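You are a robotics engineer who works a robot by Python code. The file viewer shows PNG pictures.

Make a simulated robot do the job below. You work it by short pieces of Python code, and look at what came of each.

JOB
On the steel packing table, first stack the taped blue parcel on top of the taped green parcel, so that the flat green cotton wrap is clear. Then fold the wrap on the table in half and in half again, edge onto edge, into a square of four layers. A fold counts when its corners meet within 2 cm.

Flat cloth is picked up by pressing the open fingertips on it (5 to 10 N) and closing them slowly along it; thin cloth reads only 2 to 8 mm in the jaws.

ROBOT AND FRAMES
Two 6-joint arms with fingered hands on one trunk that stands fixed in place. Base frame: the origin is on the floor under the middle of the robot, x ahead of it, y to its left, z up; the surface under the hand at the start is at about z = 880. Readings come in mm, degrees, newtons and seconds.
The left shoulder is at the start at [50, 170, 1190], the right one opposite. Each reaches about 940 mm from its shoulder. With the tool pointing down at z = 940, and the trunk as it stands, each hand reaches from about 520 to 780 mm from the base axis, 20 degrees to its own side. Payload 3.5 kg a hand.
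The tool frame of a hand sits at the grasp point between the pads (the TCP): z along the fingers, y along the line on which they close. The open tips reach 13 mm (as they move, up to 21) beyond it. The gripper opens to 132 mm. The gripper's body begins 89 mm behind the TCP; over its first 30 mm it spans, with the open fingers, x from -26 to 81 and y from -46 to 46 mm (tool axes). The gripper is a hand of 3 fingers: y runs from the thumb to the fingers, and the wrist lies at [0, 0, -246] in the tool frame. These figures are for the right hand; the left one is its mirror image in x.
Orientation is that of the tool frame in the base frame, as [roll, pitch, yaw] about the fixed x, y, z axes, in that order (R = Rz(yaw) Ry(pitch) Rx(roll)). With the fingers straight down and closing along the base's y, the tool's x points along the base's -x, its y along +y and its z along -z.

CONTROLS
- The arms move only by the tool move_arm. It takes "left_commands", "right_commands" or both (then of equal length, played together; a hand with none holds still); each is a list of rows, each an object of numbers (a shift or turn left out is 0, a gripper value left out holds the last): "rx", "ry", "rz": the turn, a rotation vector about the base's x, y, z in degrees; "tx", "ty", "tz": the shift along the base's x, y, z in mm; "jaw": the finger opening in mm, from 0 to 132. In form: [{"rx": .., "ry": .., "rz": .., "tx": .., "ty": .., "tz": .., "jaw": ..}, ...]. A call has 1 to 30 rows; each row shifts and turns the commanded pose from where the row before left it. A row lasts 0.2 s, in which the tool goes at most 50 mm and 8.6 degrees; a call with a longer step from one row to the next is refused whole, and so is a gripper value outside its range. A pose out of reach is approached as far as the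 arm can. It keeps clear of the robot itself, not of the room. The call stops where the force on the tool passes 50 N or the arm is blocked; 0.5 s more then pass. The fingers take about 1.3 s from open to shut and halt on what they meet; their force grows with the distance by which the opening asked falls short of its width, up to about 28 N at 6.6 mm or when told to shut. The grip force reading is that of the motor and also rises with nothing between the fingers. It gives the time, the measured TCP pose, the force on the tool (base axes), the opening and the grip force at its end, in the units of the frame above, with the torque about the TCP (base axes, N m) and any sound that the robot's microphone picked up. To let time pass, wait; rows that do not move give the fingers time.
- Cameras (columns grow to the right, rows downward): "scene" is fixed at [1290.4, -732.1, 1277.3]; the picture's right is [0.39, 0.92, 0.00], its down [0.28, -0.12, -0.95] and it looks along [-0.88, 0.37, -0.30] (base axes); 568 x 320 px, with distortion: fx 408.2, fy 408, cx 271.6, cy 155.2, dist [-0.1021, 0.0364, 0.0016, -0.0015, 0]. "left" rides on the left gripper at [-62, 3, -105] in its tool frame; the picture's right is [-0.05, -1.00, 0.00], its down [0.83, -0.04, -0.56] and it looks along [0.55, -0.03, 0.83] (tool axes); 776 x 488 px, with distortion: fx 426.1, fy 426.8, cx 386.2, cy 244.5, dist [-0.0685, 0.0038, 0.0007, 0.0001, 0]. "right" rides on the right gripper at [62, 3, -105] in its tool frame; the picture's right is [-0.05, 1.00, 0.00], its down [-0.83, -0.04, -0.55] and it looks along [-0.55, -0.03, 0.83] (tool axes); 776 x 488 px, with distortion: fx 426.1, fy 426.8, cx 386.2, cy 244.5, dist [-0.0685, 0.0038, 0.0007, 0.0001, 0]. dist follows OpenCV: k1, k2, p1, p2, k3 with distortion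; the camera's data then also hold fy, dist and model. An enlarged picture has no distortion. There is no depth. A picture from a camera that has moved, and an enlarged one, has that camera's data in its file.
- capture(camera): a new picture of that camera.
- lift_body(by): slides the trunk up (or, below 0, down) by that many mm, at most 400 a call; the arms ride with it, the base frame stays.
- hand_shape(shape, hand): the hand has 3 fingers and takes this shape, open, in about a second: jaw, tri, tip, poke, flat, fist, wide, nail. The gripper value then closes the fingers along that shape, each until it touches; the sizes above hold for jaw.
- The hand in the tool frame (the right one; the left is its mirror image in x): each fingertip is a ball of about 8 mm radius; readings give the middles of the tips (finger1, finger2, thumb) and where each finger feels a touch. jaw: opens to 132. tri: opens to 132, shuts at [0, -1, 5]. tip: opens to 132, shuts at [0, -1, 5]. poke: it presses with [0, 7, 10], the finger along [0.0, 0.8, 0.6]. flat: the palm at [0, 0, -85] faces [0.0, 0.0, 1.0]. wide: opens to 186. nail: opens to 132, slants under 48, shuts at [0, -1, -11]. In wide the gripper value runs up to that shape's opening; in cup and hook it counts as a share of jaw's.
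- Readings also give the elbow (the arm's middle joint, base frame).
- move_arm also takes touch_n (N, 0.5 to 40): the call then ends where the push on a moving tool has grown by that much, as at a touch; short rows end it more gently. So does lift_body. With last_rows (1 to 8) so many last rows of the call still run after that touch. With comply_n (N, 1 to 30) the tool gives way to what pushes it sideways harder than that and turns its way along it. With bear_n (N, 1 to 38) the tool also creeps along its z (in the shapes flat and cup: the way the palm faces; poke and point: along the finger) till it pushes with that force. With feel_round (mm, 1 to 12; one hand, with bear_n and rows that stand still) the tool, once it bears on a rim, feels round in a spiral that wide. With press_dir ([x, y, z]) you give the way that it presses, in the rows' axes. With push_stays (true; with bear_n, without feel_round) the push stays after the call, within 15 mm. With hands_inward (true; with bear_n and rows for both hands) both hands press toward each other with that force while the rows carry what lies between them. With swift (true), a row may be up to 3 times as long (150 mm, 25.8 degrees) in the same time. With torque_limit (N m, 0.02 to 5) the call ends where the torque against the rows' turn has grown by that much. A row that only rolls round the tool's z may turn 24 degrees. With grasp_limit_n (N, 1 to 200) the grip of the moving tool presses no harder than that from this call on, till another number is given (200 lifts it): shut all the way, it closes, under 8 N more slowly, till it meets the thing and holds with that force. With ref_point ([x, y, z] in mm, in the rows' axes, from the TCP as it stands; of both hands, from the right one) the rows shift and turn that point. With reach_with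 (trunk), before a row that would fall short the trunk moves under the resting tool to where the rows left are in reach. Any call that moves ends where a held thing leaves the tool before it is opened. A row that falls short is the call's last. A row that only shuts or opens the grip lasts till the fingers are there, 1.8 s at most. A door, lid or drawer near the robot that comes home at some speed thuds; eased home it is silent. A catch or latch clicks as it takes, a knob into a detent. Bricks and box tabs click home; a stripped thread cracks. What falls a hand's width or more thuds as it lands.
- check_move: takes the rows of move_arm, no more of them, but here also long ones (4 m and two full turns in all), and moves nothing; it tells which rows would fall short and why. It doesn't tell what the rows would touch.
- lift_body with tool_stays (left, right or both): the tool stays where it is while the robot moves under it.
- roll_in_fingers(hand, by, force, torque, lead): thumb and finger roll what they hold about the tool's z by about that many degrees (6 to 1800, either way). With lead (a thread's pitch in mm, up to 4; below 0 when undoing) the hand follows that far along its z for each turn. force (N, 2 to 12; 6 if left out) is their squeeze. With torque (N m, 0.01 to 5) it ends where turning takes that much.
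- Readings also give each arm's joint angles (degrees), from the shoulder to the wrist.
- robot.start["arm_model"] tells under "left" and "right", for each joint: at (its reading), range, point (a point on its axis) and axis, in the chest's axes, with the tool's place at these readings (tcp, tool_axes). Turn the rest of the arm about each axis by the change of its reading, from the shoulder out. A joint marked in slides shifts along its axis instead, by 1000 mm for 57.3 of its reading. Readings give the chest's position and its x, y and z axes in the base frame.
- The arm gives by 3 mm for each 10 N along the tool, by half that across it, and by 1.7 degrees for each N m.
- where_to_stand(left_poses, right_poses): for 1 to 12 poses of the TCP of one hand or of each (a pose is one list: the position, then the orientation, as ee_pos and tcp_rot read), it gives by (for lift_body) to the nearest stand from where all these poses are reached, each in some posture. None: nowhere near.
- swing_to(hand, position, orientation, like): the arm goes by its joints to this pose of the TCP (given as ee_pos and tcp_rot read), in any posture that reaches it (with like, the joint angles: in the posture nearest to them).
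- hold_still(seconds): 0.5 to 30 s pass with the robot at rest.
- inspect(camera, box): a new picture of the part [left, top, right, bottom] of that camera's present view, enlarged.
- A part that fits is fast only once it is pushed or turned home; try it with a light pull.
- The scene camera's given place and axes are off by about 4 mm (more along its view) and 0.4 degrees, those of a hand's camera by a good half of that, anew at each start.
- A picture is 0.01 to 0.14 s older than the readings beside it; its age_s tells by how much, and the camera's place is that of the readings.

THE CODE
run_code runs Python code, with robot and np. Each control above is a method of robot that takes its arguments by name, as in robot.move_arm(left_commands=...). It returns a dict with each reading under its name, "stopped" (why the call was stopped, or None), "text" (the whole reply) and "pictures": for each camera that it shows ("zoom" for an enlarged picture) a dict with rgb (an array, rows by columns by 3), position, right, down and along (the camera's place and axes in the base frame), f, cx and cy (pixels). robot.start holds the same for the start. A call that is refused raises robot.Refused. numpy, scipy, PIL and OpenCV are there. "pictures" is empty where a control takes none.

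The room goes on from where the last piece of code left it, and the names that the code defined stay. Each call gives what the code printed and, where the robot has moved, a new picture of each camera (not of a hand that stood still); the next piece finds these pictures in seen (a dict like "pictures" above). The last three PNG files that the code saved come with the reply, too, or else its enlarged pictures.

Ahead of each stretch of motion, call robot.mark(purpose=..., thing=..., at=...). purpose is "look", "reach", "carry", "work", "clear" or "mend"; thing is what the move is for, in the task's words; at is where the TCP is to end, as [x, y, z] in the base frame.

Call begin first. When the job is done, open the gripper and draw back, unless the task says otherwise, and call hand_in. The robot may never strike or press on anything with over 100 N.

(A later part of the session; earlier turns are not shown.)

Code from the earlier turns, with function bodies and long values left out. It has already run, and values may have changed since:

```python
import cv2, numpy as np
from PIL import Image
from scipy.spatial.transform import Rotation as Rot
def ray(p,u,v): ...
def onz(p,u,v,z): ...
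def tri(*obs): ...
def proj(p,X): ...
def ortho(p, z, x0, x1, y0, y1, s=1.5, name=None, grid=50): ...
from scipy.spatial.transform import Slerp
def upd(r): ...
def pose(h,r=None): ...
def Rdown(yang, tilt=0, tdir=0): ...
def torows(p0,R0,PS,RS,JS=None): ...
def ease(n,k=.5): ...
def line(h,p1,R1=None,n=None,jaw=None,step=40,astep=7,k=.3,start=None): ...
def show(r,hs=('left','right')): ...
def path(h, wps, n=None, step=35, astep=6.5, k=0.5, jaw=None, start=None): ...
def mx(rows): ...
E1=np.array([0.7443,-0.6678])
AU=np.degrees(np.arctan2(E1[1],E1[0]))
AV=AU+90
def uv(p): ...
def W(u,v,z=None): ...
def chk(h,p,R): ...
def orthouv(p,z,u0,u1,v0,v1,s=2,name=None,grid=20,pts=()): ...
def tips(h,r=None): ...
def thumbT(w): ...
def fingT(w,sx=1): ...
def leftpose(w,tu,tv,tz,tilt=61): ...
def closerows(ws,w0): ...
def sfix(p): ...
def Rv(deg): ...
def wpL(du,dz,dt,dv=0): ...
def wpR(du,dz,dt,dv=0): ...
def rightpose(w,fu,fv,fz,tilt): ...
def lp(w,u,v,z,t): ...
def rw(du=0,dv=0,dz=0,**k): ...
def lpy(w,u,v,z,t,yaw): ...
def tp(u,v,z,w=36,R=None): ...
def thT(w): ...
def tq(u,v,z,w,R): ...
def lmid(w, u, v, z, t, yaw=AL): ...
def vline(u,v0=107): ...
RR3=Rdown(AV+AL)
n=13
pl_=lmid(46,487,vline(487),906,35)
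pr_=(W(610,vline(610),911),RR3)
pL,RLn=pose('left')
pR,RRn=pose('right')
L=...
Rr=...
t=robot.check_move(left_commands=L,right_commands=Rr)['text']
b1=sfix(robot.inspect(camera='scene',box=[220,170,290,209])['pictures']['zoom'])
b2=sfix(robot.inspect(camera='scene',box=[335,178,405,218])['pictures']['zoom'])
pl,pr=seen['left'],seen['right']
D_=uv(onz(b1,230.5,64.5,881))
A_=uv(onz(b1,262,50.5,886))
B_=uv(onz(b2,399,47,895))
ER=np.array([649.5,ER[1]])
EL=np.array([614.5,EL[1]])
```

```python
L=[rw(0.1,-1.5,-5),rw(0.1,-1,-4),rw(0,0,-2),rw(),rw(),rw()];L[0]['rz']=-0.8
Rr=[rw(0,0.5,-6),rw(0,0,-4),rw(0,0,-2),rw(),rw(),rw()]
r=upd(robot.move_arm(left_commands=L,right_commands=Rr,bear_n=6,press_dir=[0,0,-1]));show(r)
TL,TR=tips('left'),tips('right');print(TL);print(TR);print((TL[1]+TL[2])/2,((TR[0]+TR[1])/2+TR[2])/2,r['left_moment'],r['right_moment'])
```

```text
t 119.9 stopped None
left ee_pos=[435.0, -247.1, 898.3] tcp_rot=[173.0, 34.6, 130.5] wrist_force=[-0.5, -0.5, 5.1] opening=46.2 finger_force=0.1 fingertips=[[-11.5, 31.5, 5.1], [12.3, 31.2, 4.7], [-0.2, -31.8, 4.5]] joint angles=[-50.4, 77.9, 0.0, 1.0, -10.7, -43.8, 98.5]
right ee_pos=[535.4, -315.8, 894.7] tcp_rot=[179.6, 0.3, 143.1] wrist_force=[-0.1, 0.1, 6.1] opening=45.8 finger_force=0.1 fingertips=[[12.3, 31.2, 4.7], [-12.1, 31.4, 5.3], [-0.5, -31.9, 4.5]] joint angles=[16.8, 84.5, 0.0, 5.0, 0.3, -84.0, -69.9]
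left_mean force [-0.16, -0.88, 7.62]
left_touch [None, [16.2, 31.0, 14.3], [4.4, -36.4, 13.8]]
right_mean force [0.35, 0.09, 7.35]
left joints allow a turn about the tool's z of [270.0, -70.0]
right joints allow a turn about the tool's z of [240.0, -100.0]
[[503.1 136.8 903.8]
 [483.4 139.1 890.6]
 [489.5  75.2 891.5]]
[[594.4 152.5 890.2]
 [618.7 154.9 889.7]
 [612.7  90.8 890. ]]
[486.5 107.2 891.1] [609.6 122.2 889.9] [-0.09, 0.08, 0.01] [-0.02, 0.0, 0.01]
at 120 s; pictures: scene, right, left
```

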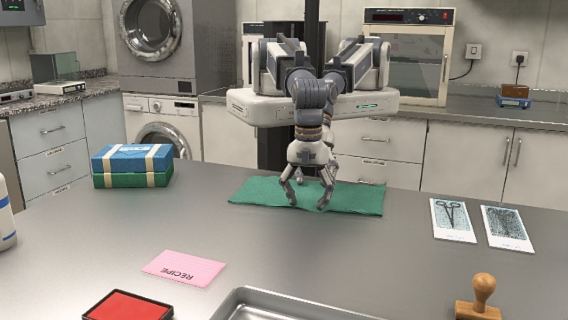

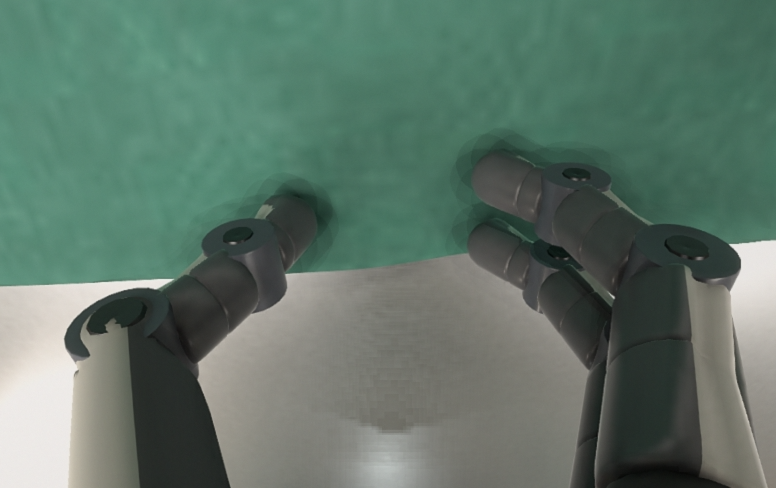

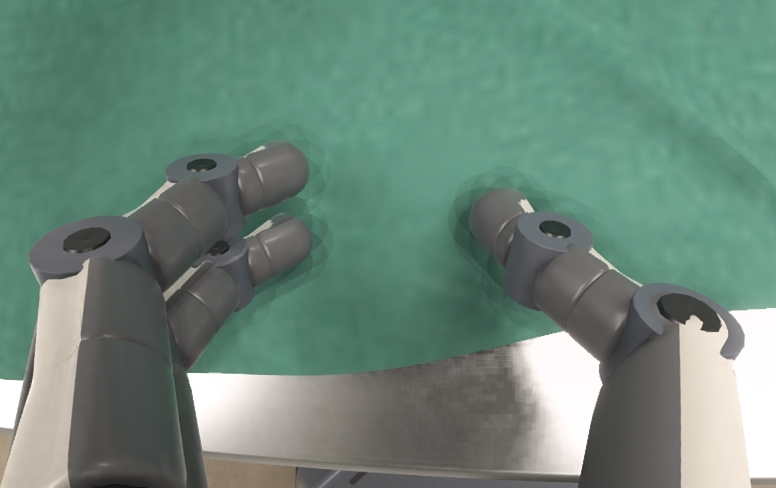

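```python
ws=[42.5,39,35.5,32,28.5,25,21.5,18,14.5,11,7.5,4]
p0,R0=lmid(46,487,108,891,35);ps=[lmid(w,487,108,891,35) for w in ws]
js=ws[:-1]+[0]
L=torows(p0,R0,[q[0] for q in ps],[q[1] for q in ps],js)+[dict(jaw=0),dict()]
Rr=[dict(jaw=j) for j in js]+[dict(jaw=0),dict()]
t=robot.check_move(left_commands=L,right_commands=Rr)['text'];print(t.split('\n')[0],mx(L))
if t.startswith('every row'):
    robot.mark(purpose='work',thing='green cotton wrap: pinch up its middle line',at=list(map(float,W(610,121,894))))
    r=upd(robot.move_arm(left_commands=L,right_commands=Rr,bear_n=6,press_dir=[0,0,-1]));show(r)
    print(tips('left'));print(tips('right'))
    zc=sfix(robot.inspect(camera='scene',box=[215,160,400,240])['pictures']['zoom'])
    Image.fromarray(zc['rgb']).resize((1136,638),Image.LANCZOS).save('o6.png')
```

```text
every row is in reach (14, np.float64(0.3364707853436255), np.float64(3.1852842231086056))
t 123.2 stopped None
left ee_pos=[433.2, -247.2, 897.0] tcp_rot=[162.5, 31.1, 111.1] wrist_force=[0.4, 1.8, 7.7] opening=1.5 finger_force=28.2 fingertips=[[-12.3, 3.0, 1.9], [11.6, 1.9, 2.4], [-0.1, 0.5, -1.5]] joint angles=[-50.6, 77.8, 0.0, 1.0, -10.9, -43.8, 82.2]
right ee_pos=[534.4, -316.2, 891.9] tcp_rot=[179.6, 0.2, 143.1] wrist_force=[-1.4, 0.4, 6.5] opening=10.2 finger_force=27.4 fingertips=[[11.3, 8.1, 2.5], [-12.0, 8.0, 3.0], [0.2, -4.7, -0.1]] joint angles=[16.9, 84.2, 0.0, 5.0, 0.4, -83.8, -70.1]
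left_mean force [0.75, 0.79, 6.28]
right_mean force [-0.89, -0.27, 6.4]
left joints allow a turn about the tool's z of [250.0, -90.0]
right joints allow a turn about the tool's z of [240.0, -100.0]
[[498.9 103.4 902.6]
 [480.6 111.7 889.5]
 [486.9 105.7 898.4]]
[[597.  128.6 889.4]
 [620.2 130.6 889. ]
 [609.1 116.8 892. ]]
at 123 s; pictures: scene, right, left, o6.png
```

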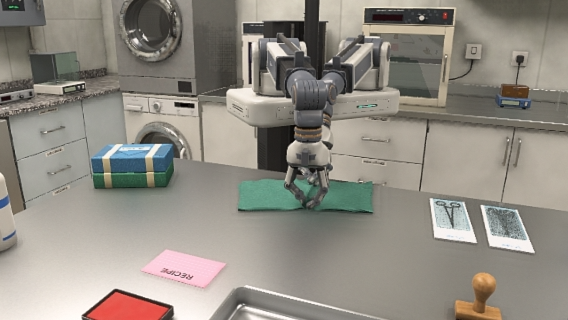

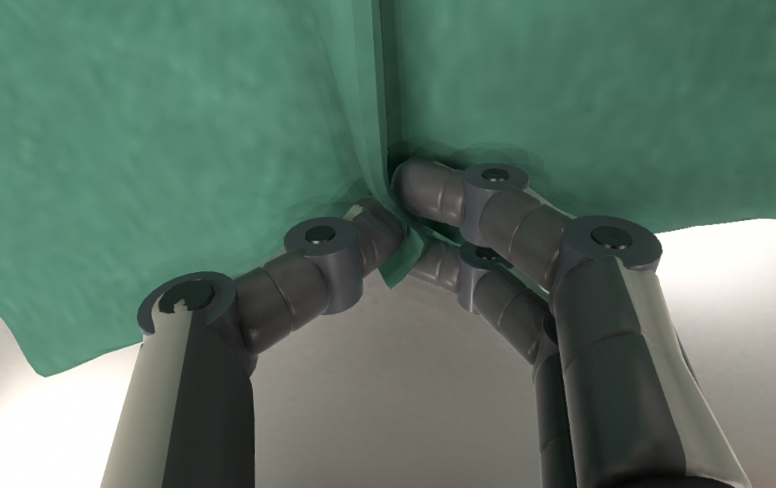

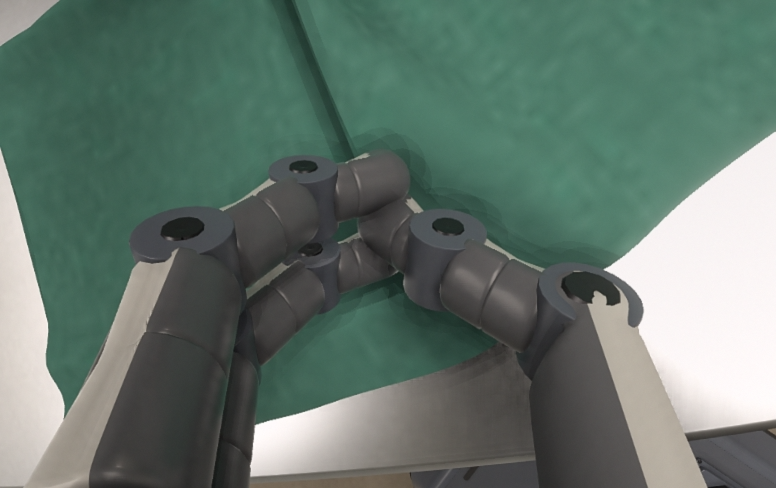

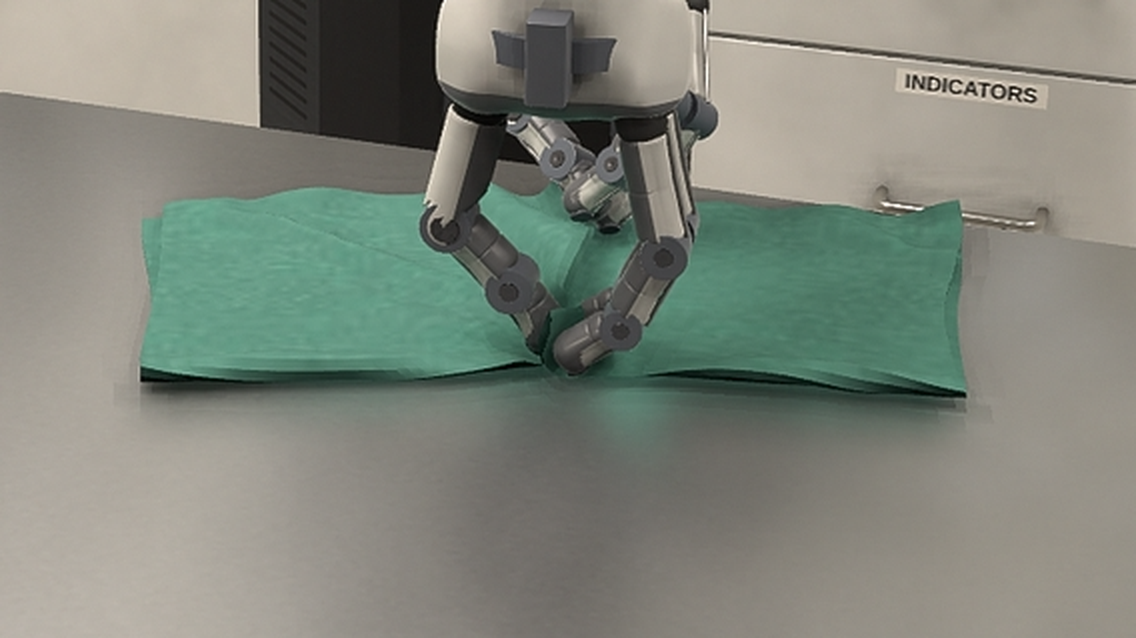

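```python
P14=dict(seen);pl=P14['left']
zl=robot.inspect(camera='left',box=[250,110,570,390])['pictures']['zoom']
b1=sfix(robot.inspect(camera='scene',box=[284,176,334,204])['pictures']['zoom'])
orthouv(pl,886,420,640,-80,290,s=3,name='o3.png')
Image.fromarray(zl['rgb']).save('o4.png');Image.fromarray(b1['rgb']).resize((1136,638),Image.LANCZOS).save('o5.png')
```

```text
at 123 s; pictures: o3.png, o4.png, o5.png
```

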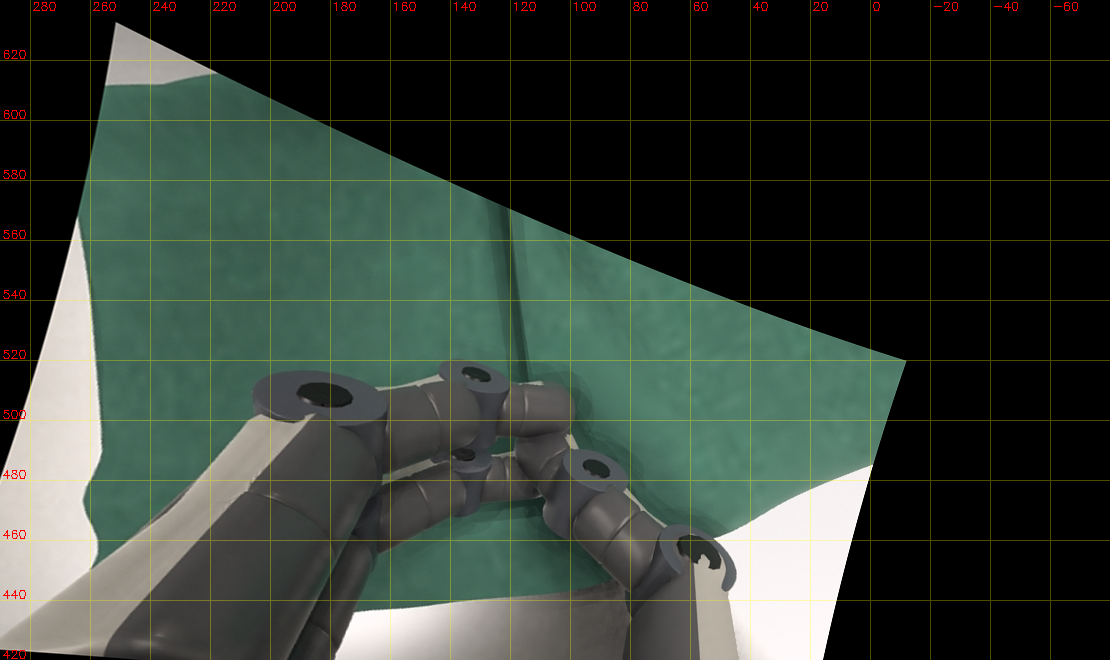

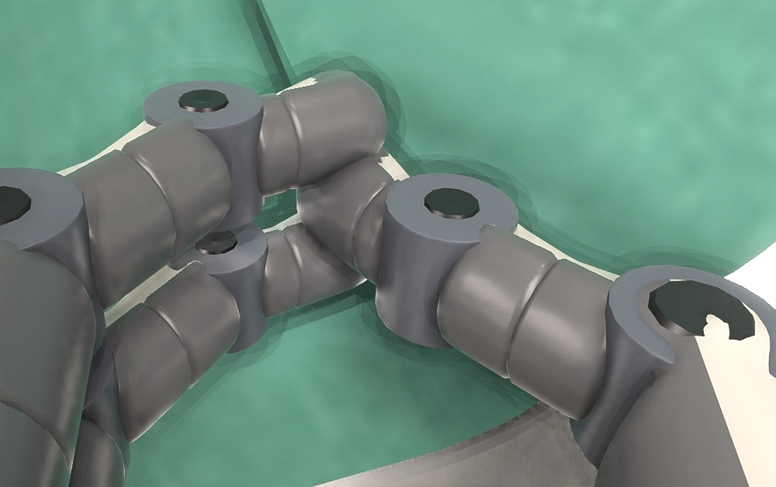

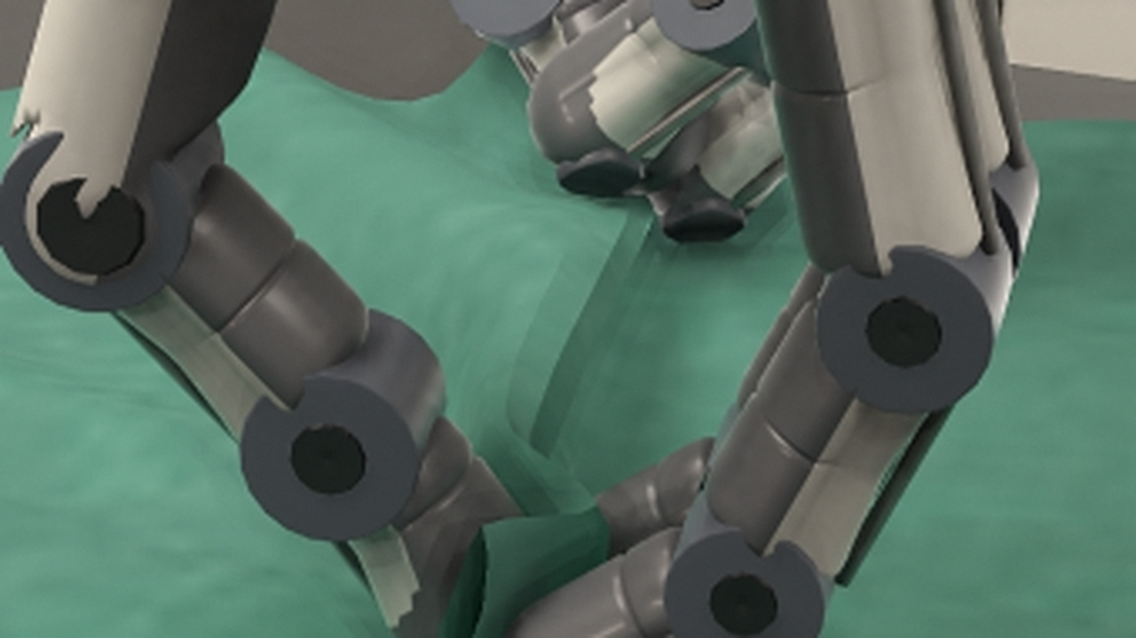

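```python
b1=sfix(robot.inspect(camera='scene',box=[230,174,300,213])['pictures']['zoom'])
b2=sfix(robot.inspect(camera='scene',box=[320,176,390,216])['pictures']['zoom'])
Image.fromarray(b1['rgb']).resize((1136,638),Image.LANCZOS).save('o4.png');Image.fromarray(b2['rgb']).resize((1136,638),Image.LANCZOS).save('o5.png')
orthouv(P14['right'],885,540,680,-60,290,s=3,name='o3.png')
```

```text
at 123 s; pictures: o4.png, o5.png, o3.png
```

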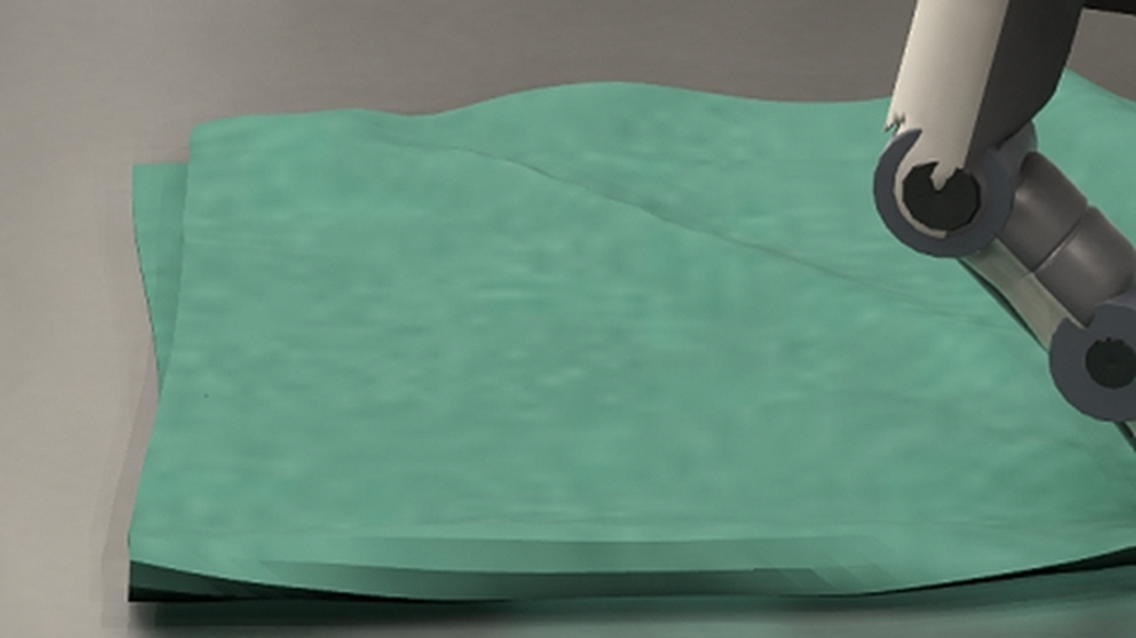

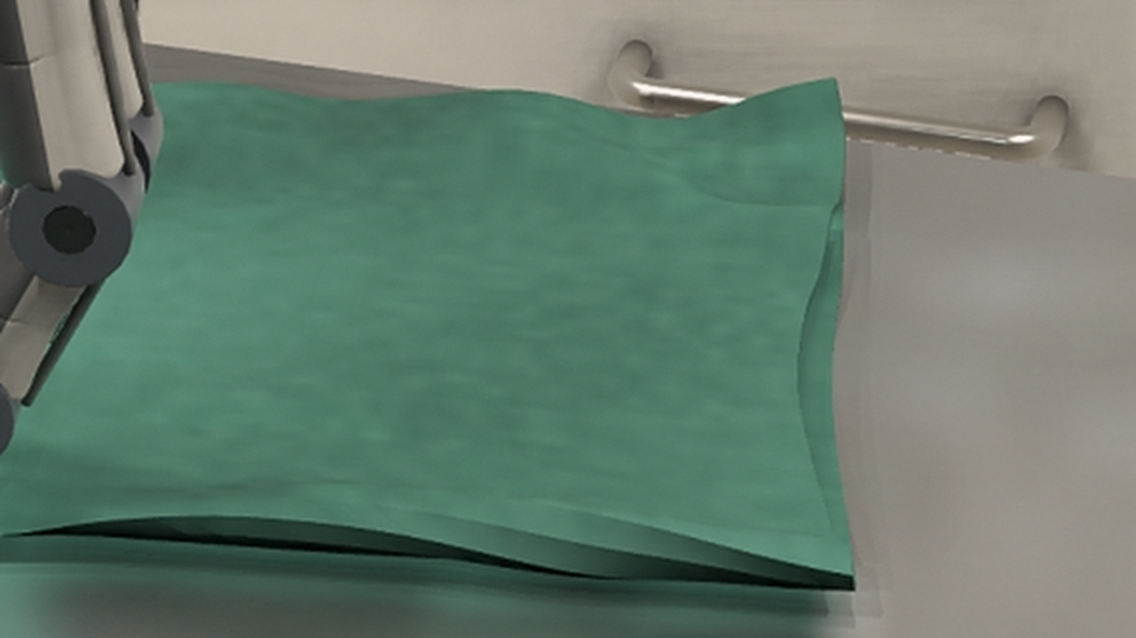

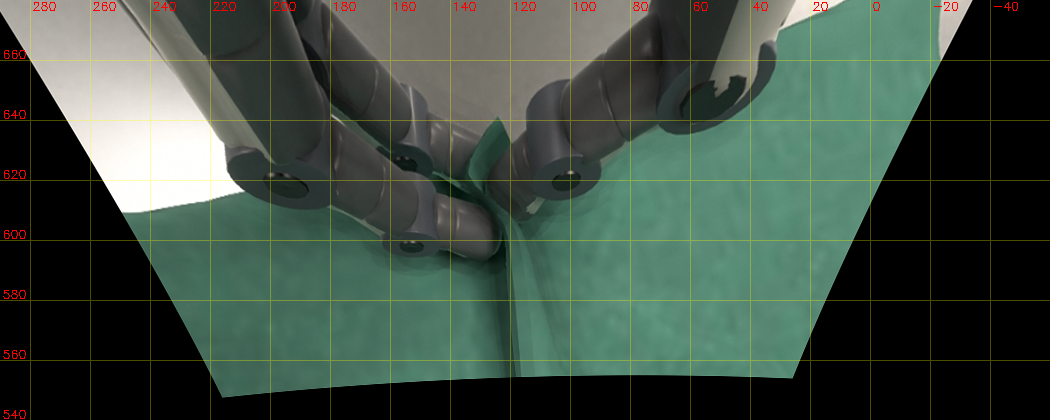

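```python
D2=uv(onz(b1,66.5,82.5,881));A2=uv(onz(b1,96,64,886));ER2=uv(onz(b1,65,282,887));B2=uv(onz(b2,417,39,895));EL2=uv(onz(b2,427,290,883.5))
print(D2,A2,ER2,B2,EL2)
def rigid(P,Q):
    P=np.array(P)[:,:2];Q=np.array(Q)[:,:2];p=P.mean(0);q=Q.mean(0);H=(P-p).T@(Q-q)
    an=np.arctan2(H[0,1]-H[1,0],H[0,0]+H[1,1]);Rm=np.array([[np.cos(an),-np.sin(an)],[np.sin(an),np.cos(an)]])
    return (lambda x:Rm@(np.array(x[:2],float)-p)+q),np.degrees(an)
fR,an=rigid([D_,A_,[650.5,-57.6,0]],[D2,A2,ER2]);fL,an2=rigid([B_,[613.1,293.3,0]],[B2,EL2]);print(an,an2)
print('right pinch thumb spot',fR([612.7,90.8]),'finger spot',fL([606.5,153.7]),'left old finger spot',fL([483.4,139.1]),'old thumb spot',fR([489.5,75.2]))
nn=np.array([-np.sin(np.radians(5.6)),np.cos(np.radians(5.6))])
for u_ in (487,):
  for h in (32,40,48):
    m=np.array([u_,110.]);a_=fR(m-h*nn);b_=fL(m+h*nn);d=b_-a_;print(h,a_,b_,np.linalg.norm(d),np.degrees(np.arctan2(-d[0],d[1])))
pR,RRn=pose('right');pL,RLn=pose('left')
def Ru(deg,al=5.5): # + leans the fingers toward +v
    a_=np.radians(AU+al);return Rot.from_rotvec(np.array([np.cos(a_),np.sin(a_),0])*np.radians(deg))
print(uv(Ru(30).apply([0,0,-1])))
for tl in (28,34,40):
    Rr=[dict(tz=14)]+line('right',pR+[0,0,14],Ru(tl)*RRn,n=3,start=(pR+[0,0,14],RRn))+[dict(),dict(),dict()]
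    L=[dict(tz=30,jaw=50),dict(),dict(),dict()]+line('left',W(487,100,927),Rdown(AV+12),n=2,start=(pL+[0,0,30],RLn))+[dict(tz=-31)]
    print(tl,robot.check_move(left_commands=L,right_commands=Rr)['text'].split('\n')[:2])
```

```text
[532.5 -82.4 881. ] [526.  -74.7 886. ] [683.5 -17.3 887. ] [432.6 251.9 895. ] [599.3 272.  883.5]
17.79311669528544 4.197632699875079
right pinch thumb spot [605.7 113.8] finger spot [604.  132.4] left old finger spot [482.3 108.8] old thumb spot [493.1  61.3]
32 [492.8  64.3] [482.6 111.6] 48.37671700009638 12.257130574277198
40 [496.  57.] [481.2 119.5] 64.22996424144843 13.32924907129943
48 [499.2  49.6] [479.8 127.4] 80.09679534919485 13.976761249931577
[-0.   0.5 -0.9]
28 ['every row is in reach', 'left fingertips at the last pose, as now bent (base frame): [[443.0, -254.0, 891.0], [421.0, -243.0, 891.0], [431.0, -251.0, 894.0]]']
34 ['every row is in reach', 'left fingertips at the last pose, as now bent (base frame): [[443.0, -254.0, 891.0], [421.0, -243.0, 891.0], [431.0, -251.0, 894.0]]']
40 ['every row is in reach', 'left fingertips at the last pose, as now bent (base frame): [[443.0, -254.0, 891.0], [421.0, -243.0, 891.0], [431.0, -251.0, 894.0]]']
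at 123 s; pictures: scene
```

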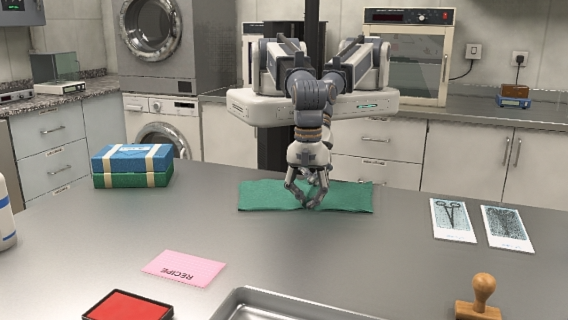

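```python
RL4=Rdown(AV+13.3)
Rr=[dict(),dict(tz=2)]+path('right',[(pR+np.r_[W(0,-4),8],Ru(36)*RRn)],n=7,start=(pR+[0,0,2],RRn),k=.4)+[dict() for _ in range(4)]
RLm=Slerp([0,1],Rot.concatenate([RLn,RL4]))
L=[dict(tz=3,jaw=8),dict(tz=8,jaw=18),dict(tz=8,jaw=30),dict(tz=5,jaw=40)]
L+=path('left',[(W(487,104,926),RLm(.3)),(W(488.6,90,918),RL4)],n=9,start=(pL+[0,0,24],RLn),jaw=46,k=.4)
t=robot.check_move(left_commands=L+[dict(tz=-23,tx=-1,ty=-1)],right_commands=Rr+[dict()])['text'];print(t.split('\n')[0],mx(L),mx(Rr))
if t.startswith('every row'):
    robot.mark(purpose='mend',thing='middle of the green cotton wrap at its open edge',at=list(map(float,W(488.6,88,896))))
    r=upd(robot.move_arm(left_commands=L,right_commands=Rr));show(r);print(tips('left'));print(tips('right'))
    b1=sfix(robot.inspect(camera='scene',box=[230,174,300,213])['pictures']['zoom'])
    b2=sfix(robot.inspect(camera='scene',box=[320,176,390,216])['pictures']['zoom'])
    Image.fromarray(b1['rgb']).resize((1136,638),Image.LANCZOS).save('o4.png');Image.fromarray(b2['rgb']).resize((1136,638),Image.LANCZOS).save('o5.png')
```

```text
every row is in reach (13, np.float64(8.0), np.float64(6.745396630121296)) (13, np.float64(2.0), np.float64(6.290015734685211))
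t 126.4 stopped None
left ee_pos=[425.4, -259.4, 915.9] tcp_rot=[179.8, -0.2, 151.5] wrist_force=[0.0, -0.3, -0.5] opening=44.2 finger_force=0.2 fingertips=[[-11.4, 30.6, 5.7], [12.9, 31.3, 5.4], [-0.5, -32.2, 3.6]] joint angles=[-49.0, 87.1, 0.0, 8.6, -0.2, -87.2, 110.5]
right ee_pos=[531.9, -319.3, 898.2] tcp_rot=[144.0, -0.2, 143.2] wrist_force=[-0.7, -0.7, 0.1] opening=7.0 finger_force=28.0 fingertips=[[12.2, 8.5, 4.4], [-12.5, 7.5, 4.1], [0.2, -4.7, -0.1]] joint angles=[33.9, 78.9, 0.0, 3.7, 36.8, -79.5, -94.1]
left joints allow a turn about the tool's z of [280.0, -60.0]
right joints allow a turn about the tool's z of [260.0, -70.0]
[[493.8 123.4 910.3]
 [470.  118.5 910.7]
 [497.8  59.8 912.2]]
[[596.1 125.9 899.7]
 [620.8 127.1 899.2]
 [609.3 113.7 895.5]]
at 126 s; pictures: scene, right, left, o4.png, o5.png
```

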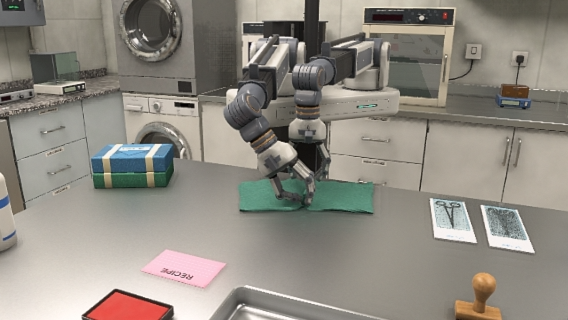

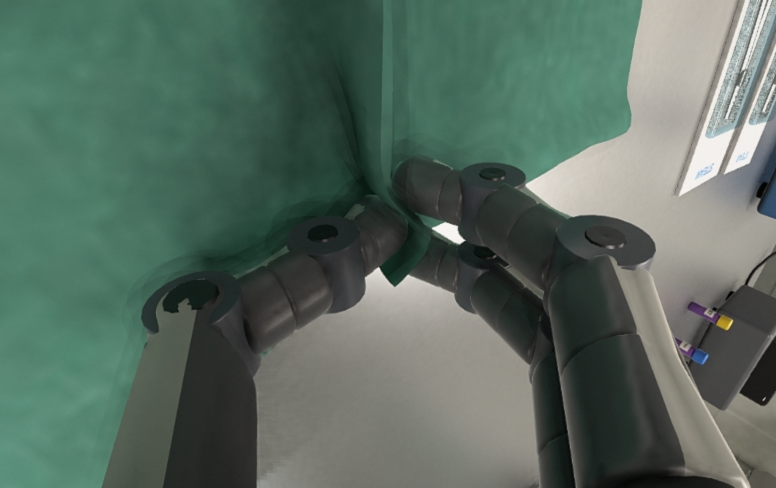

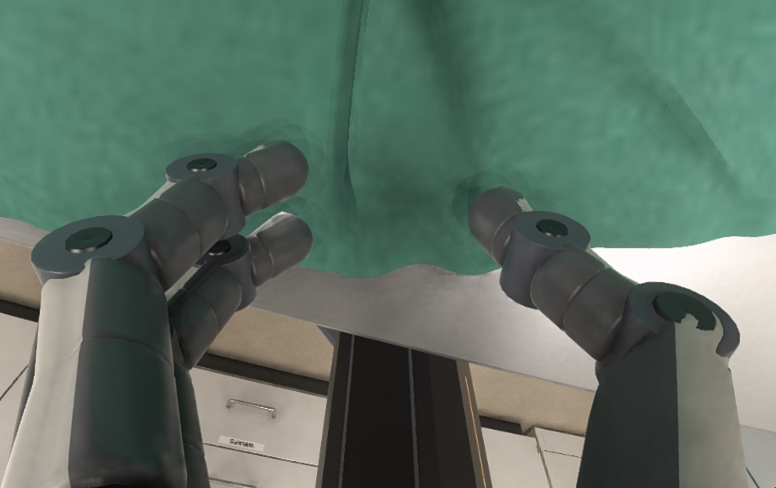

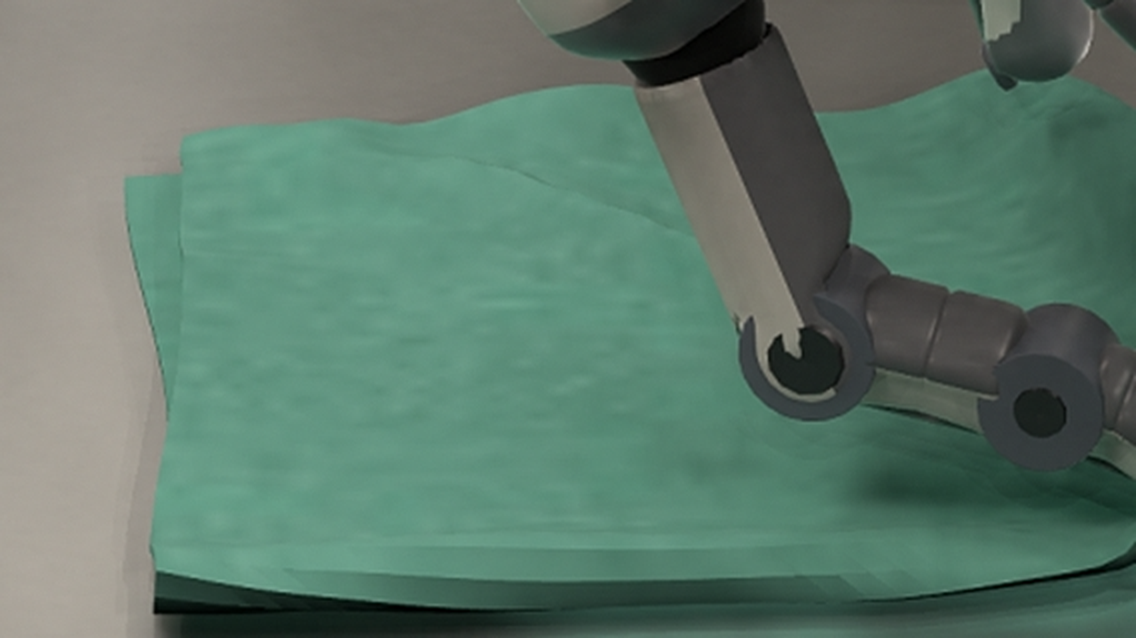

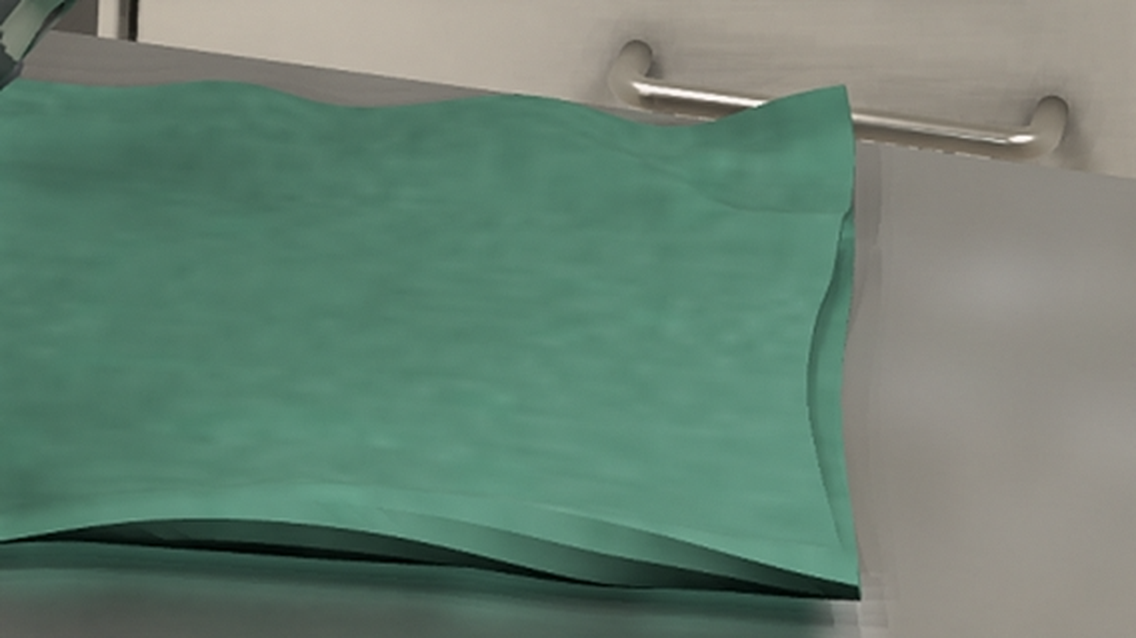

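```python
D2=uv(onz(b1,62.5,89,881));A2=uv(onz(b1,91.5,68.5,886));ER2=uv(onz(b1,77,287,887));B2=uv(onz(b2,422.5,42.5,895));EL2=uv(onz(b2,429.5,295,883.5))
print(D2,A2,ER2,B2,EL2)
fR,an=rigid([D_,A_,[650.5,-57.6,0]],[D2,A2,ER2]);fL,an2=rigid([B_,[613.1,293.3,0]],[B2,EL2]);print(an,an2)
for u_ in (487,):
  for h in (36,40,44,48):
    m=np.array([u_,110.]);a_=fR(m-h*nn);b_=fL(m+h*nn);d=b_-a_;print(h,a_,b_,(a_+b_)/2,np.linalg.norm(d),np.degrees(np.arctan2(-d[0],d[1])))
orthouv(seen['left'],886,420,560,0,190,s=5,name='o3.png')
```

```text
[538.1 -81.4 881. ] [530.2 -74.5 886. ] [685.4 -12.9 887. ] [435.3 253.9 895. ] [602.4 273.  883.5]
19.430443094672334 3.827693330390007
36 [494.9  60. ] [483.8 117.3] [489.4  88.6] 58.32683700079165 11.046674631265386
40 [496.6  56.4] [483.1 121.2] [489.9  88.8] 66.21219931686251 11.78532561014114
44 [498.3  52.8] [482.5 125.2] [490.4  89. ] 74.10622335841593 12.36669002407998
48 [500.   49.2] [481.8 129.1] [490.9  89.1] 82.00640780287482 12.836082447782218
at 126 s; pictures: o3.png
```

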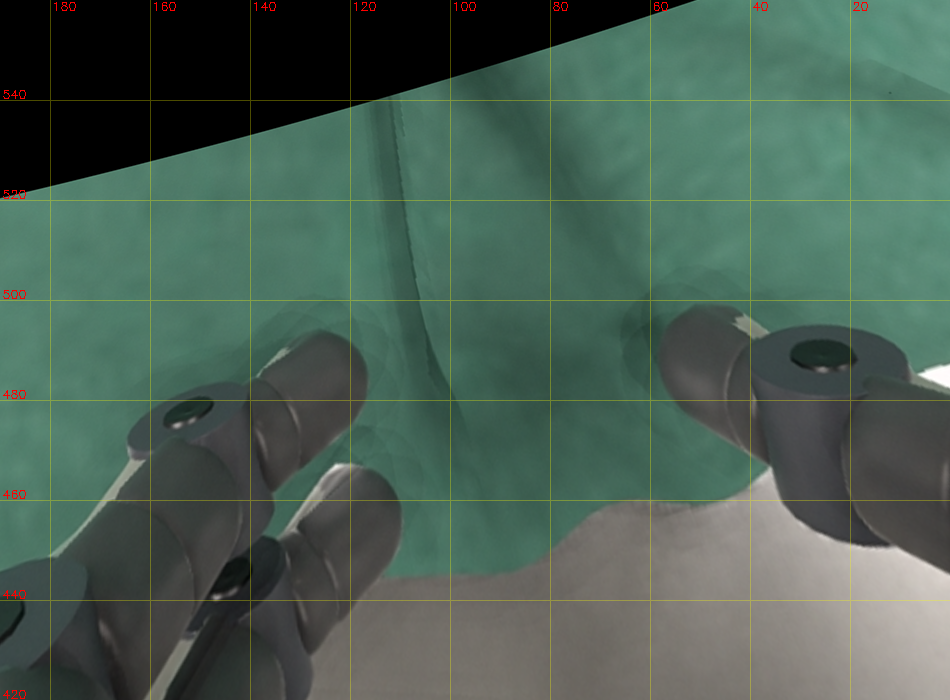

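```python
L=[rw(0,-1.5,-7,jaw=49,rz=-1.3),rw(0,-1,-7),rw(0,0,-4),rw(0,0,-2),rw(),rw(),rw()]
t=robot.check_move(left_commands=L)['text'];print(t.split('\n')[0])
r=upd(robot.move_arm(left_commands=L,bear_n=7,press_dir=[0,0,-1]));show(r);TL=tips('left');print(TL,((TL[0]+TL[1])/2+TL[2])/2,r['left_moment'])
```

```text
every row is in reach
t 128.0 stopped None
left ee_pos=[422.6, -262.5, 895.1] tcp_rot=[180.0, -0.1, 150.2] wrist_force=[0.9, 0.4, 6.0] opening=48.8 finger_force=0.2 fingertips=[[-12.4, 32.0, 4.6], [12.6, 33.0, 5.0], [0.1, -33.2, 4.0]] joint angles=[-49.2, 85.2, 0.0, 8.8, -0.1, -85.3, 109.4]
right ee_pos=[531.7, -319.2, 898.1] tcp_rot=[144.0, -0.2, 143.2] wrist_force=[-0.7, 0.9, 0.5] opening=7.0 finger_force=28.2 fingertips=[[12.2, 8.5, 4.4], [-12.5, 7.5, 4.1], [0.2, -4.7, -0.1]] joint angles=[33.9, 78.9, 0.0, 3.7, 36.8, -79.5, -94.1]
left_mean force [-0.11, -0.4, 9.7]
right_mean force [0.09, 0.28, 0.37]
left joints allow a turn about the tool's z of [280.0, -60.0]
[[495.2 120.7 890.5]
 [470.6 116.5 890.1]
 [496.7  54.3 891.1]] [489.8  86.5 890.7] [0.12, -0.07, -0.03]
at 128 s; pictures: scene, left
```

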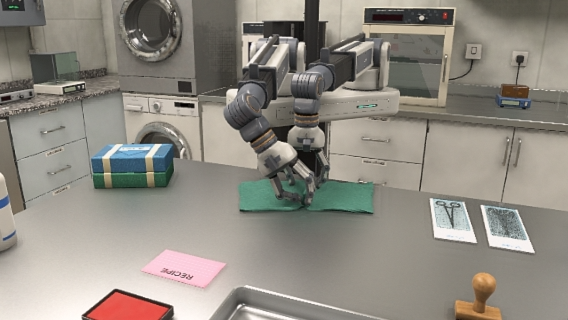

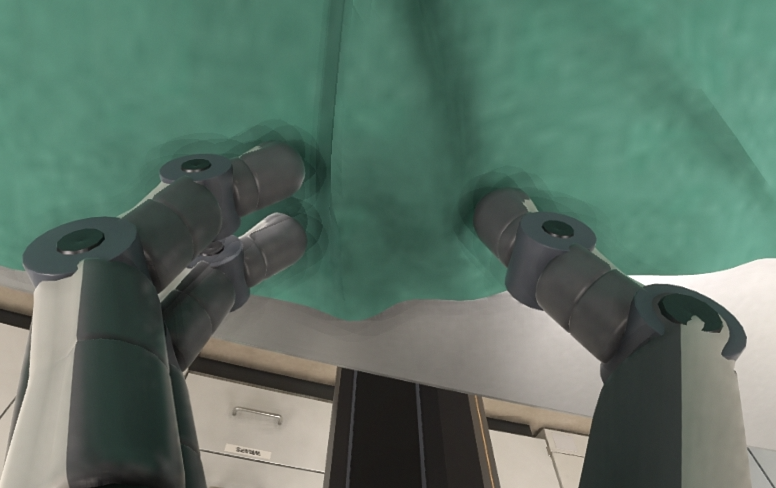

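```python
js=[45,41,37,33,29,25,21,17,13,9,5,0,0]
L=[dict(jaw=j) for j in js]+[dict()]
L[0].update(rx=float(0.6*E1[0]),ry=float(0.6*E1[1]))
robot.mark(purpose='work',thing='green cotton wrap: pinch up its middle line',at=list(map(float,W(490,87,893))))
r=upd(robot.move_arm(left_commands=L,bear_n=7,press_dir=[0,0,-1]));show(r);TL=tips('left');print(TL)
zc=sfix(robot.inspect(camera='scene',box=[215,160,400,240])['pictures']['zoom'])
Image.fromarray(zc['rgb']).resize((1136,638),Image.LANCZOS).save('o6.png')
```

```text
t 133.8 stopped None
left ee_pos=[423.5, -262.3, 893.3] tcp_rot=[179.2, -0.2, 150.3] wrist_force=[0.1, 1.1, 8.6] opening=7.6 finger_force=28.3 fingertips=[[-11.8, 6.8, 2.4], [11.9, 8.1, 3.1], [-0.2, -5.7, 1.8]] joint angles=[-49.4, 84.9, 0.0, 8.8, -0.6, -85.3, 109.7]
right ee_pos=[531.5, -319.1, 898.4] tcp_rot=[144.0, -0.2, 143.2] wrist_force=[-2.0, 0.4, -0.1] opening=7.0 finger_force=27.9 fingertips=[[12.2, 8.5, 4.4], [-12.5, 7.5, 4.1], [0.2, -4.7, -0.1]] joint angles=[33.9, 78.9, 0.0, 3.7, 36.8, -79.5, -94.1]
left_mean force [0.28, 0.14, 6.95]
right_mean force [-0.09, 0.15, 0.02]
left joints allow a turn about the tool's z of [280.0, -60.0]
[[500.5  96.8 891. ]
 [477.   93.  890.4]
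 [491.8  82.1 891.4]]
at 134 s; pictures: scene, left, o6.png
```

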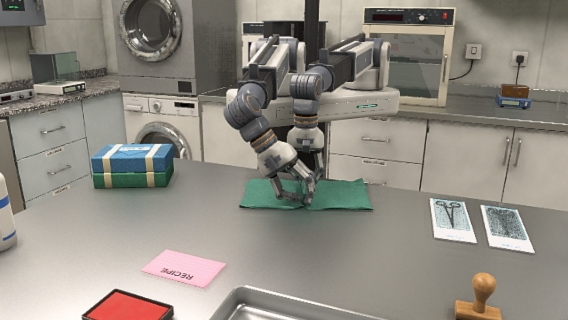

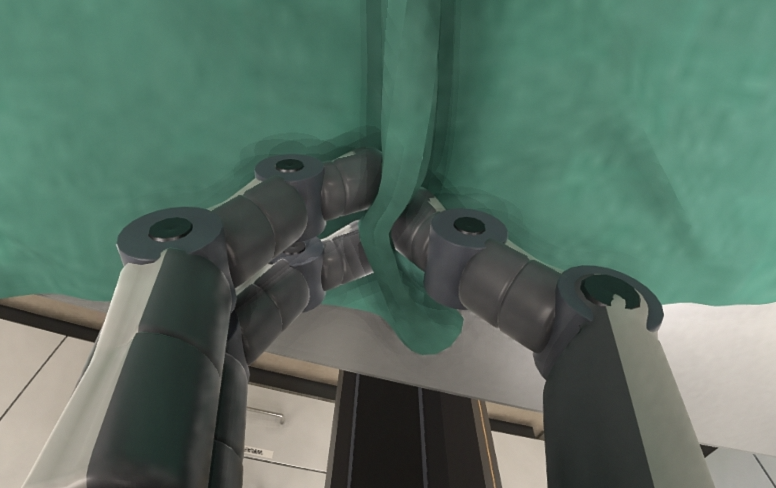

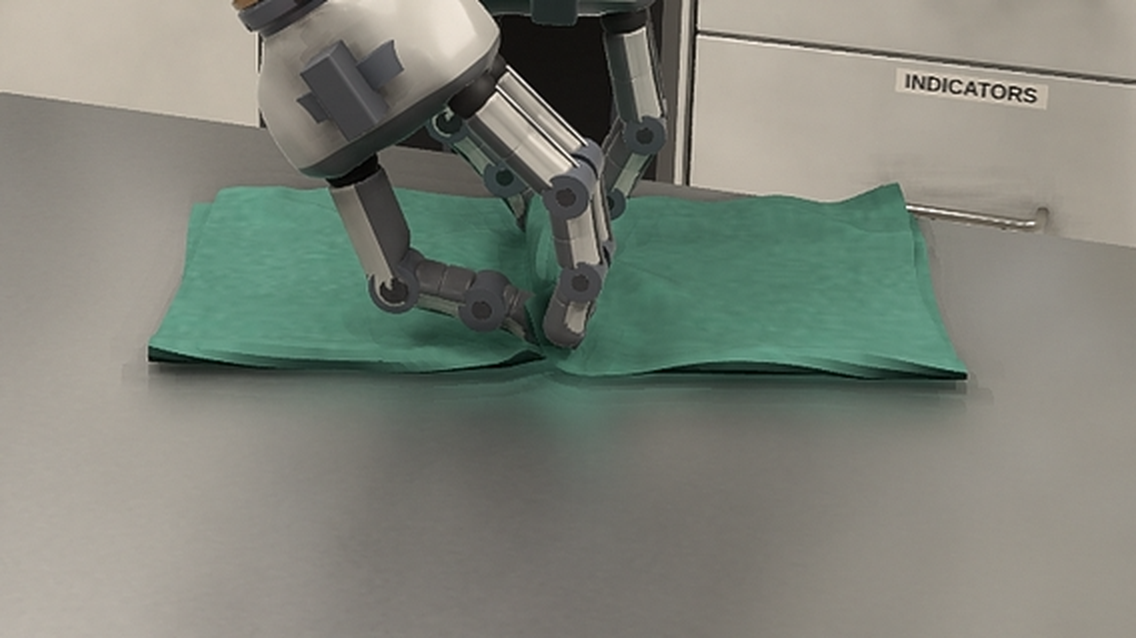

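```python
pL,RLn=pose('left');pR,RRn=pose('right');print(uv(pL),uv(pR),np.linalg.norm(pL-pR))
def Rh(al,lean): # yaw of the fold line, lean>0: wrist toward +v
    return Ru(-lean,al)*Rdown(AV+al)
def pair(uR,vR,zR,al,leanL,leanR,dzL,span=122.5):
    a_=np.radians(al);hs=np.sqrt(span**2-(dzL+7)**2)
    return (W(uR-hs*np.cos(a_),vR-hs*np.sin(a_),zR+dzL),Rh(al,leanL)),(W(uR,vR,zR),Rh(al,leanR))
w1=pair(613,119,920,13,6,-31,-6);w2=pair(622,115,965,9,18,-18,-7)
L=path('left',[w1[0],w2[0]],n=8);Rr=path('right',[w1[1],w2[1]],n=8)
w3=pair(630,105,1052,3,28,0,0)
w4=pair(630,262,915,3,30,28,-5)
t=robot.check_move(left_commands=L+line('left',*w3[0],n=3,start=w2[0])+line('left',*w4[0],n=4,start=w3[0]),right_commands=Rr+line('right',*w3[1],n=3,start=w2[1])+line('right',*w4[1],n=4,start=w3[1]))['text'];print(t.split('\n')[0],mx(L),mx(Rr))
if t.startswith('every row'):
    robot.mark(purpose='work',thing='green cotton wrap: second fold, raise the middle so the ends meet',at=list(map(float,w3[1][0])))
    r=upd(robot.move_arm(left_commands=L,right_commands=Rr));show(r)
    zc=sfix(robot.inspect(camera='scene',box=[225,140,395,236])['pictures']['zoom'])
    Image.fromarray(zc['rgb']).resize((1136,638),Image.LANCZOS).save('o6.png')
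```

```text
[490.4  87.6 893.3] [608.7 117.4 898.4] 122.13210061241067
every row is in reach (8, np.float64(10.665158845689577), np.float64(3.0840239233278712)) (8, np.float64(11.393614203402937), np.float64(3.6310432989268375))
t 136.7 stopped None
left ee_pos=[436.8, -261.7, 954.9] tcp_rot=[-161.7, 0.3, 147.1] wrist_force=[0.3, 0.3, -0.1] opening=6.8 finger_force=28.0 fingertips=[[-11.8, 6.8, 2.4], [11.9, 8.1, 3.1], [-0.2, -5.7, 1.8]] joint angles=[-40.6, 89.9, 0.0, 8.2, 18.0, -87.3, 97.2]
right ee_pos=[540.2, -329.8, 965.1] tcp_rot=[161.7, 0.1, 146.9] wrist_force=[-1.9, 0.8, -0.3] opening=6.9 finger_force=27.7 fingertips=[[12.2, 8.5, 4.4], [-11.7, 7.0, 2.6], [0.2, -4.7, -0.1]] joint angles=[26.6, 90.9, 0.0, 4.6, 18.2, -88.7, -83.5]
left joints allow a turn about the tool's z of [270.0, -70.0]
right joints allow a turn about the tool's z of [250.0, -80.0]
at 137 s; pictures: scene, right, left, o6.png
```

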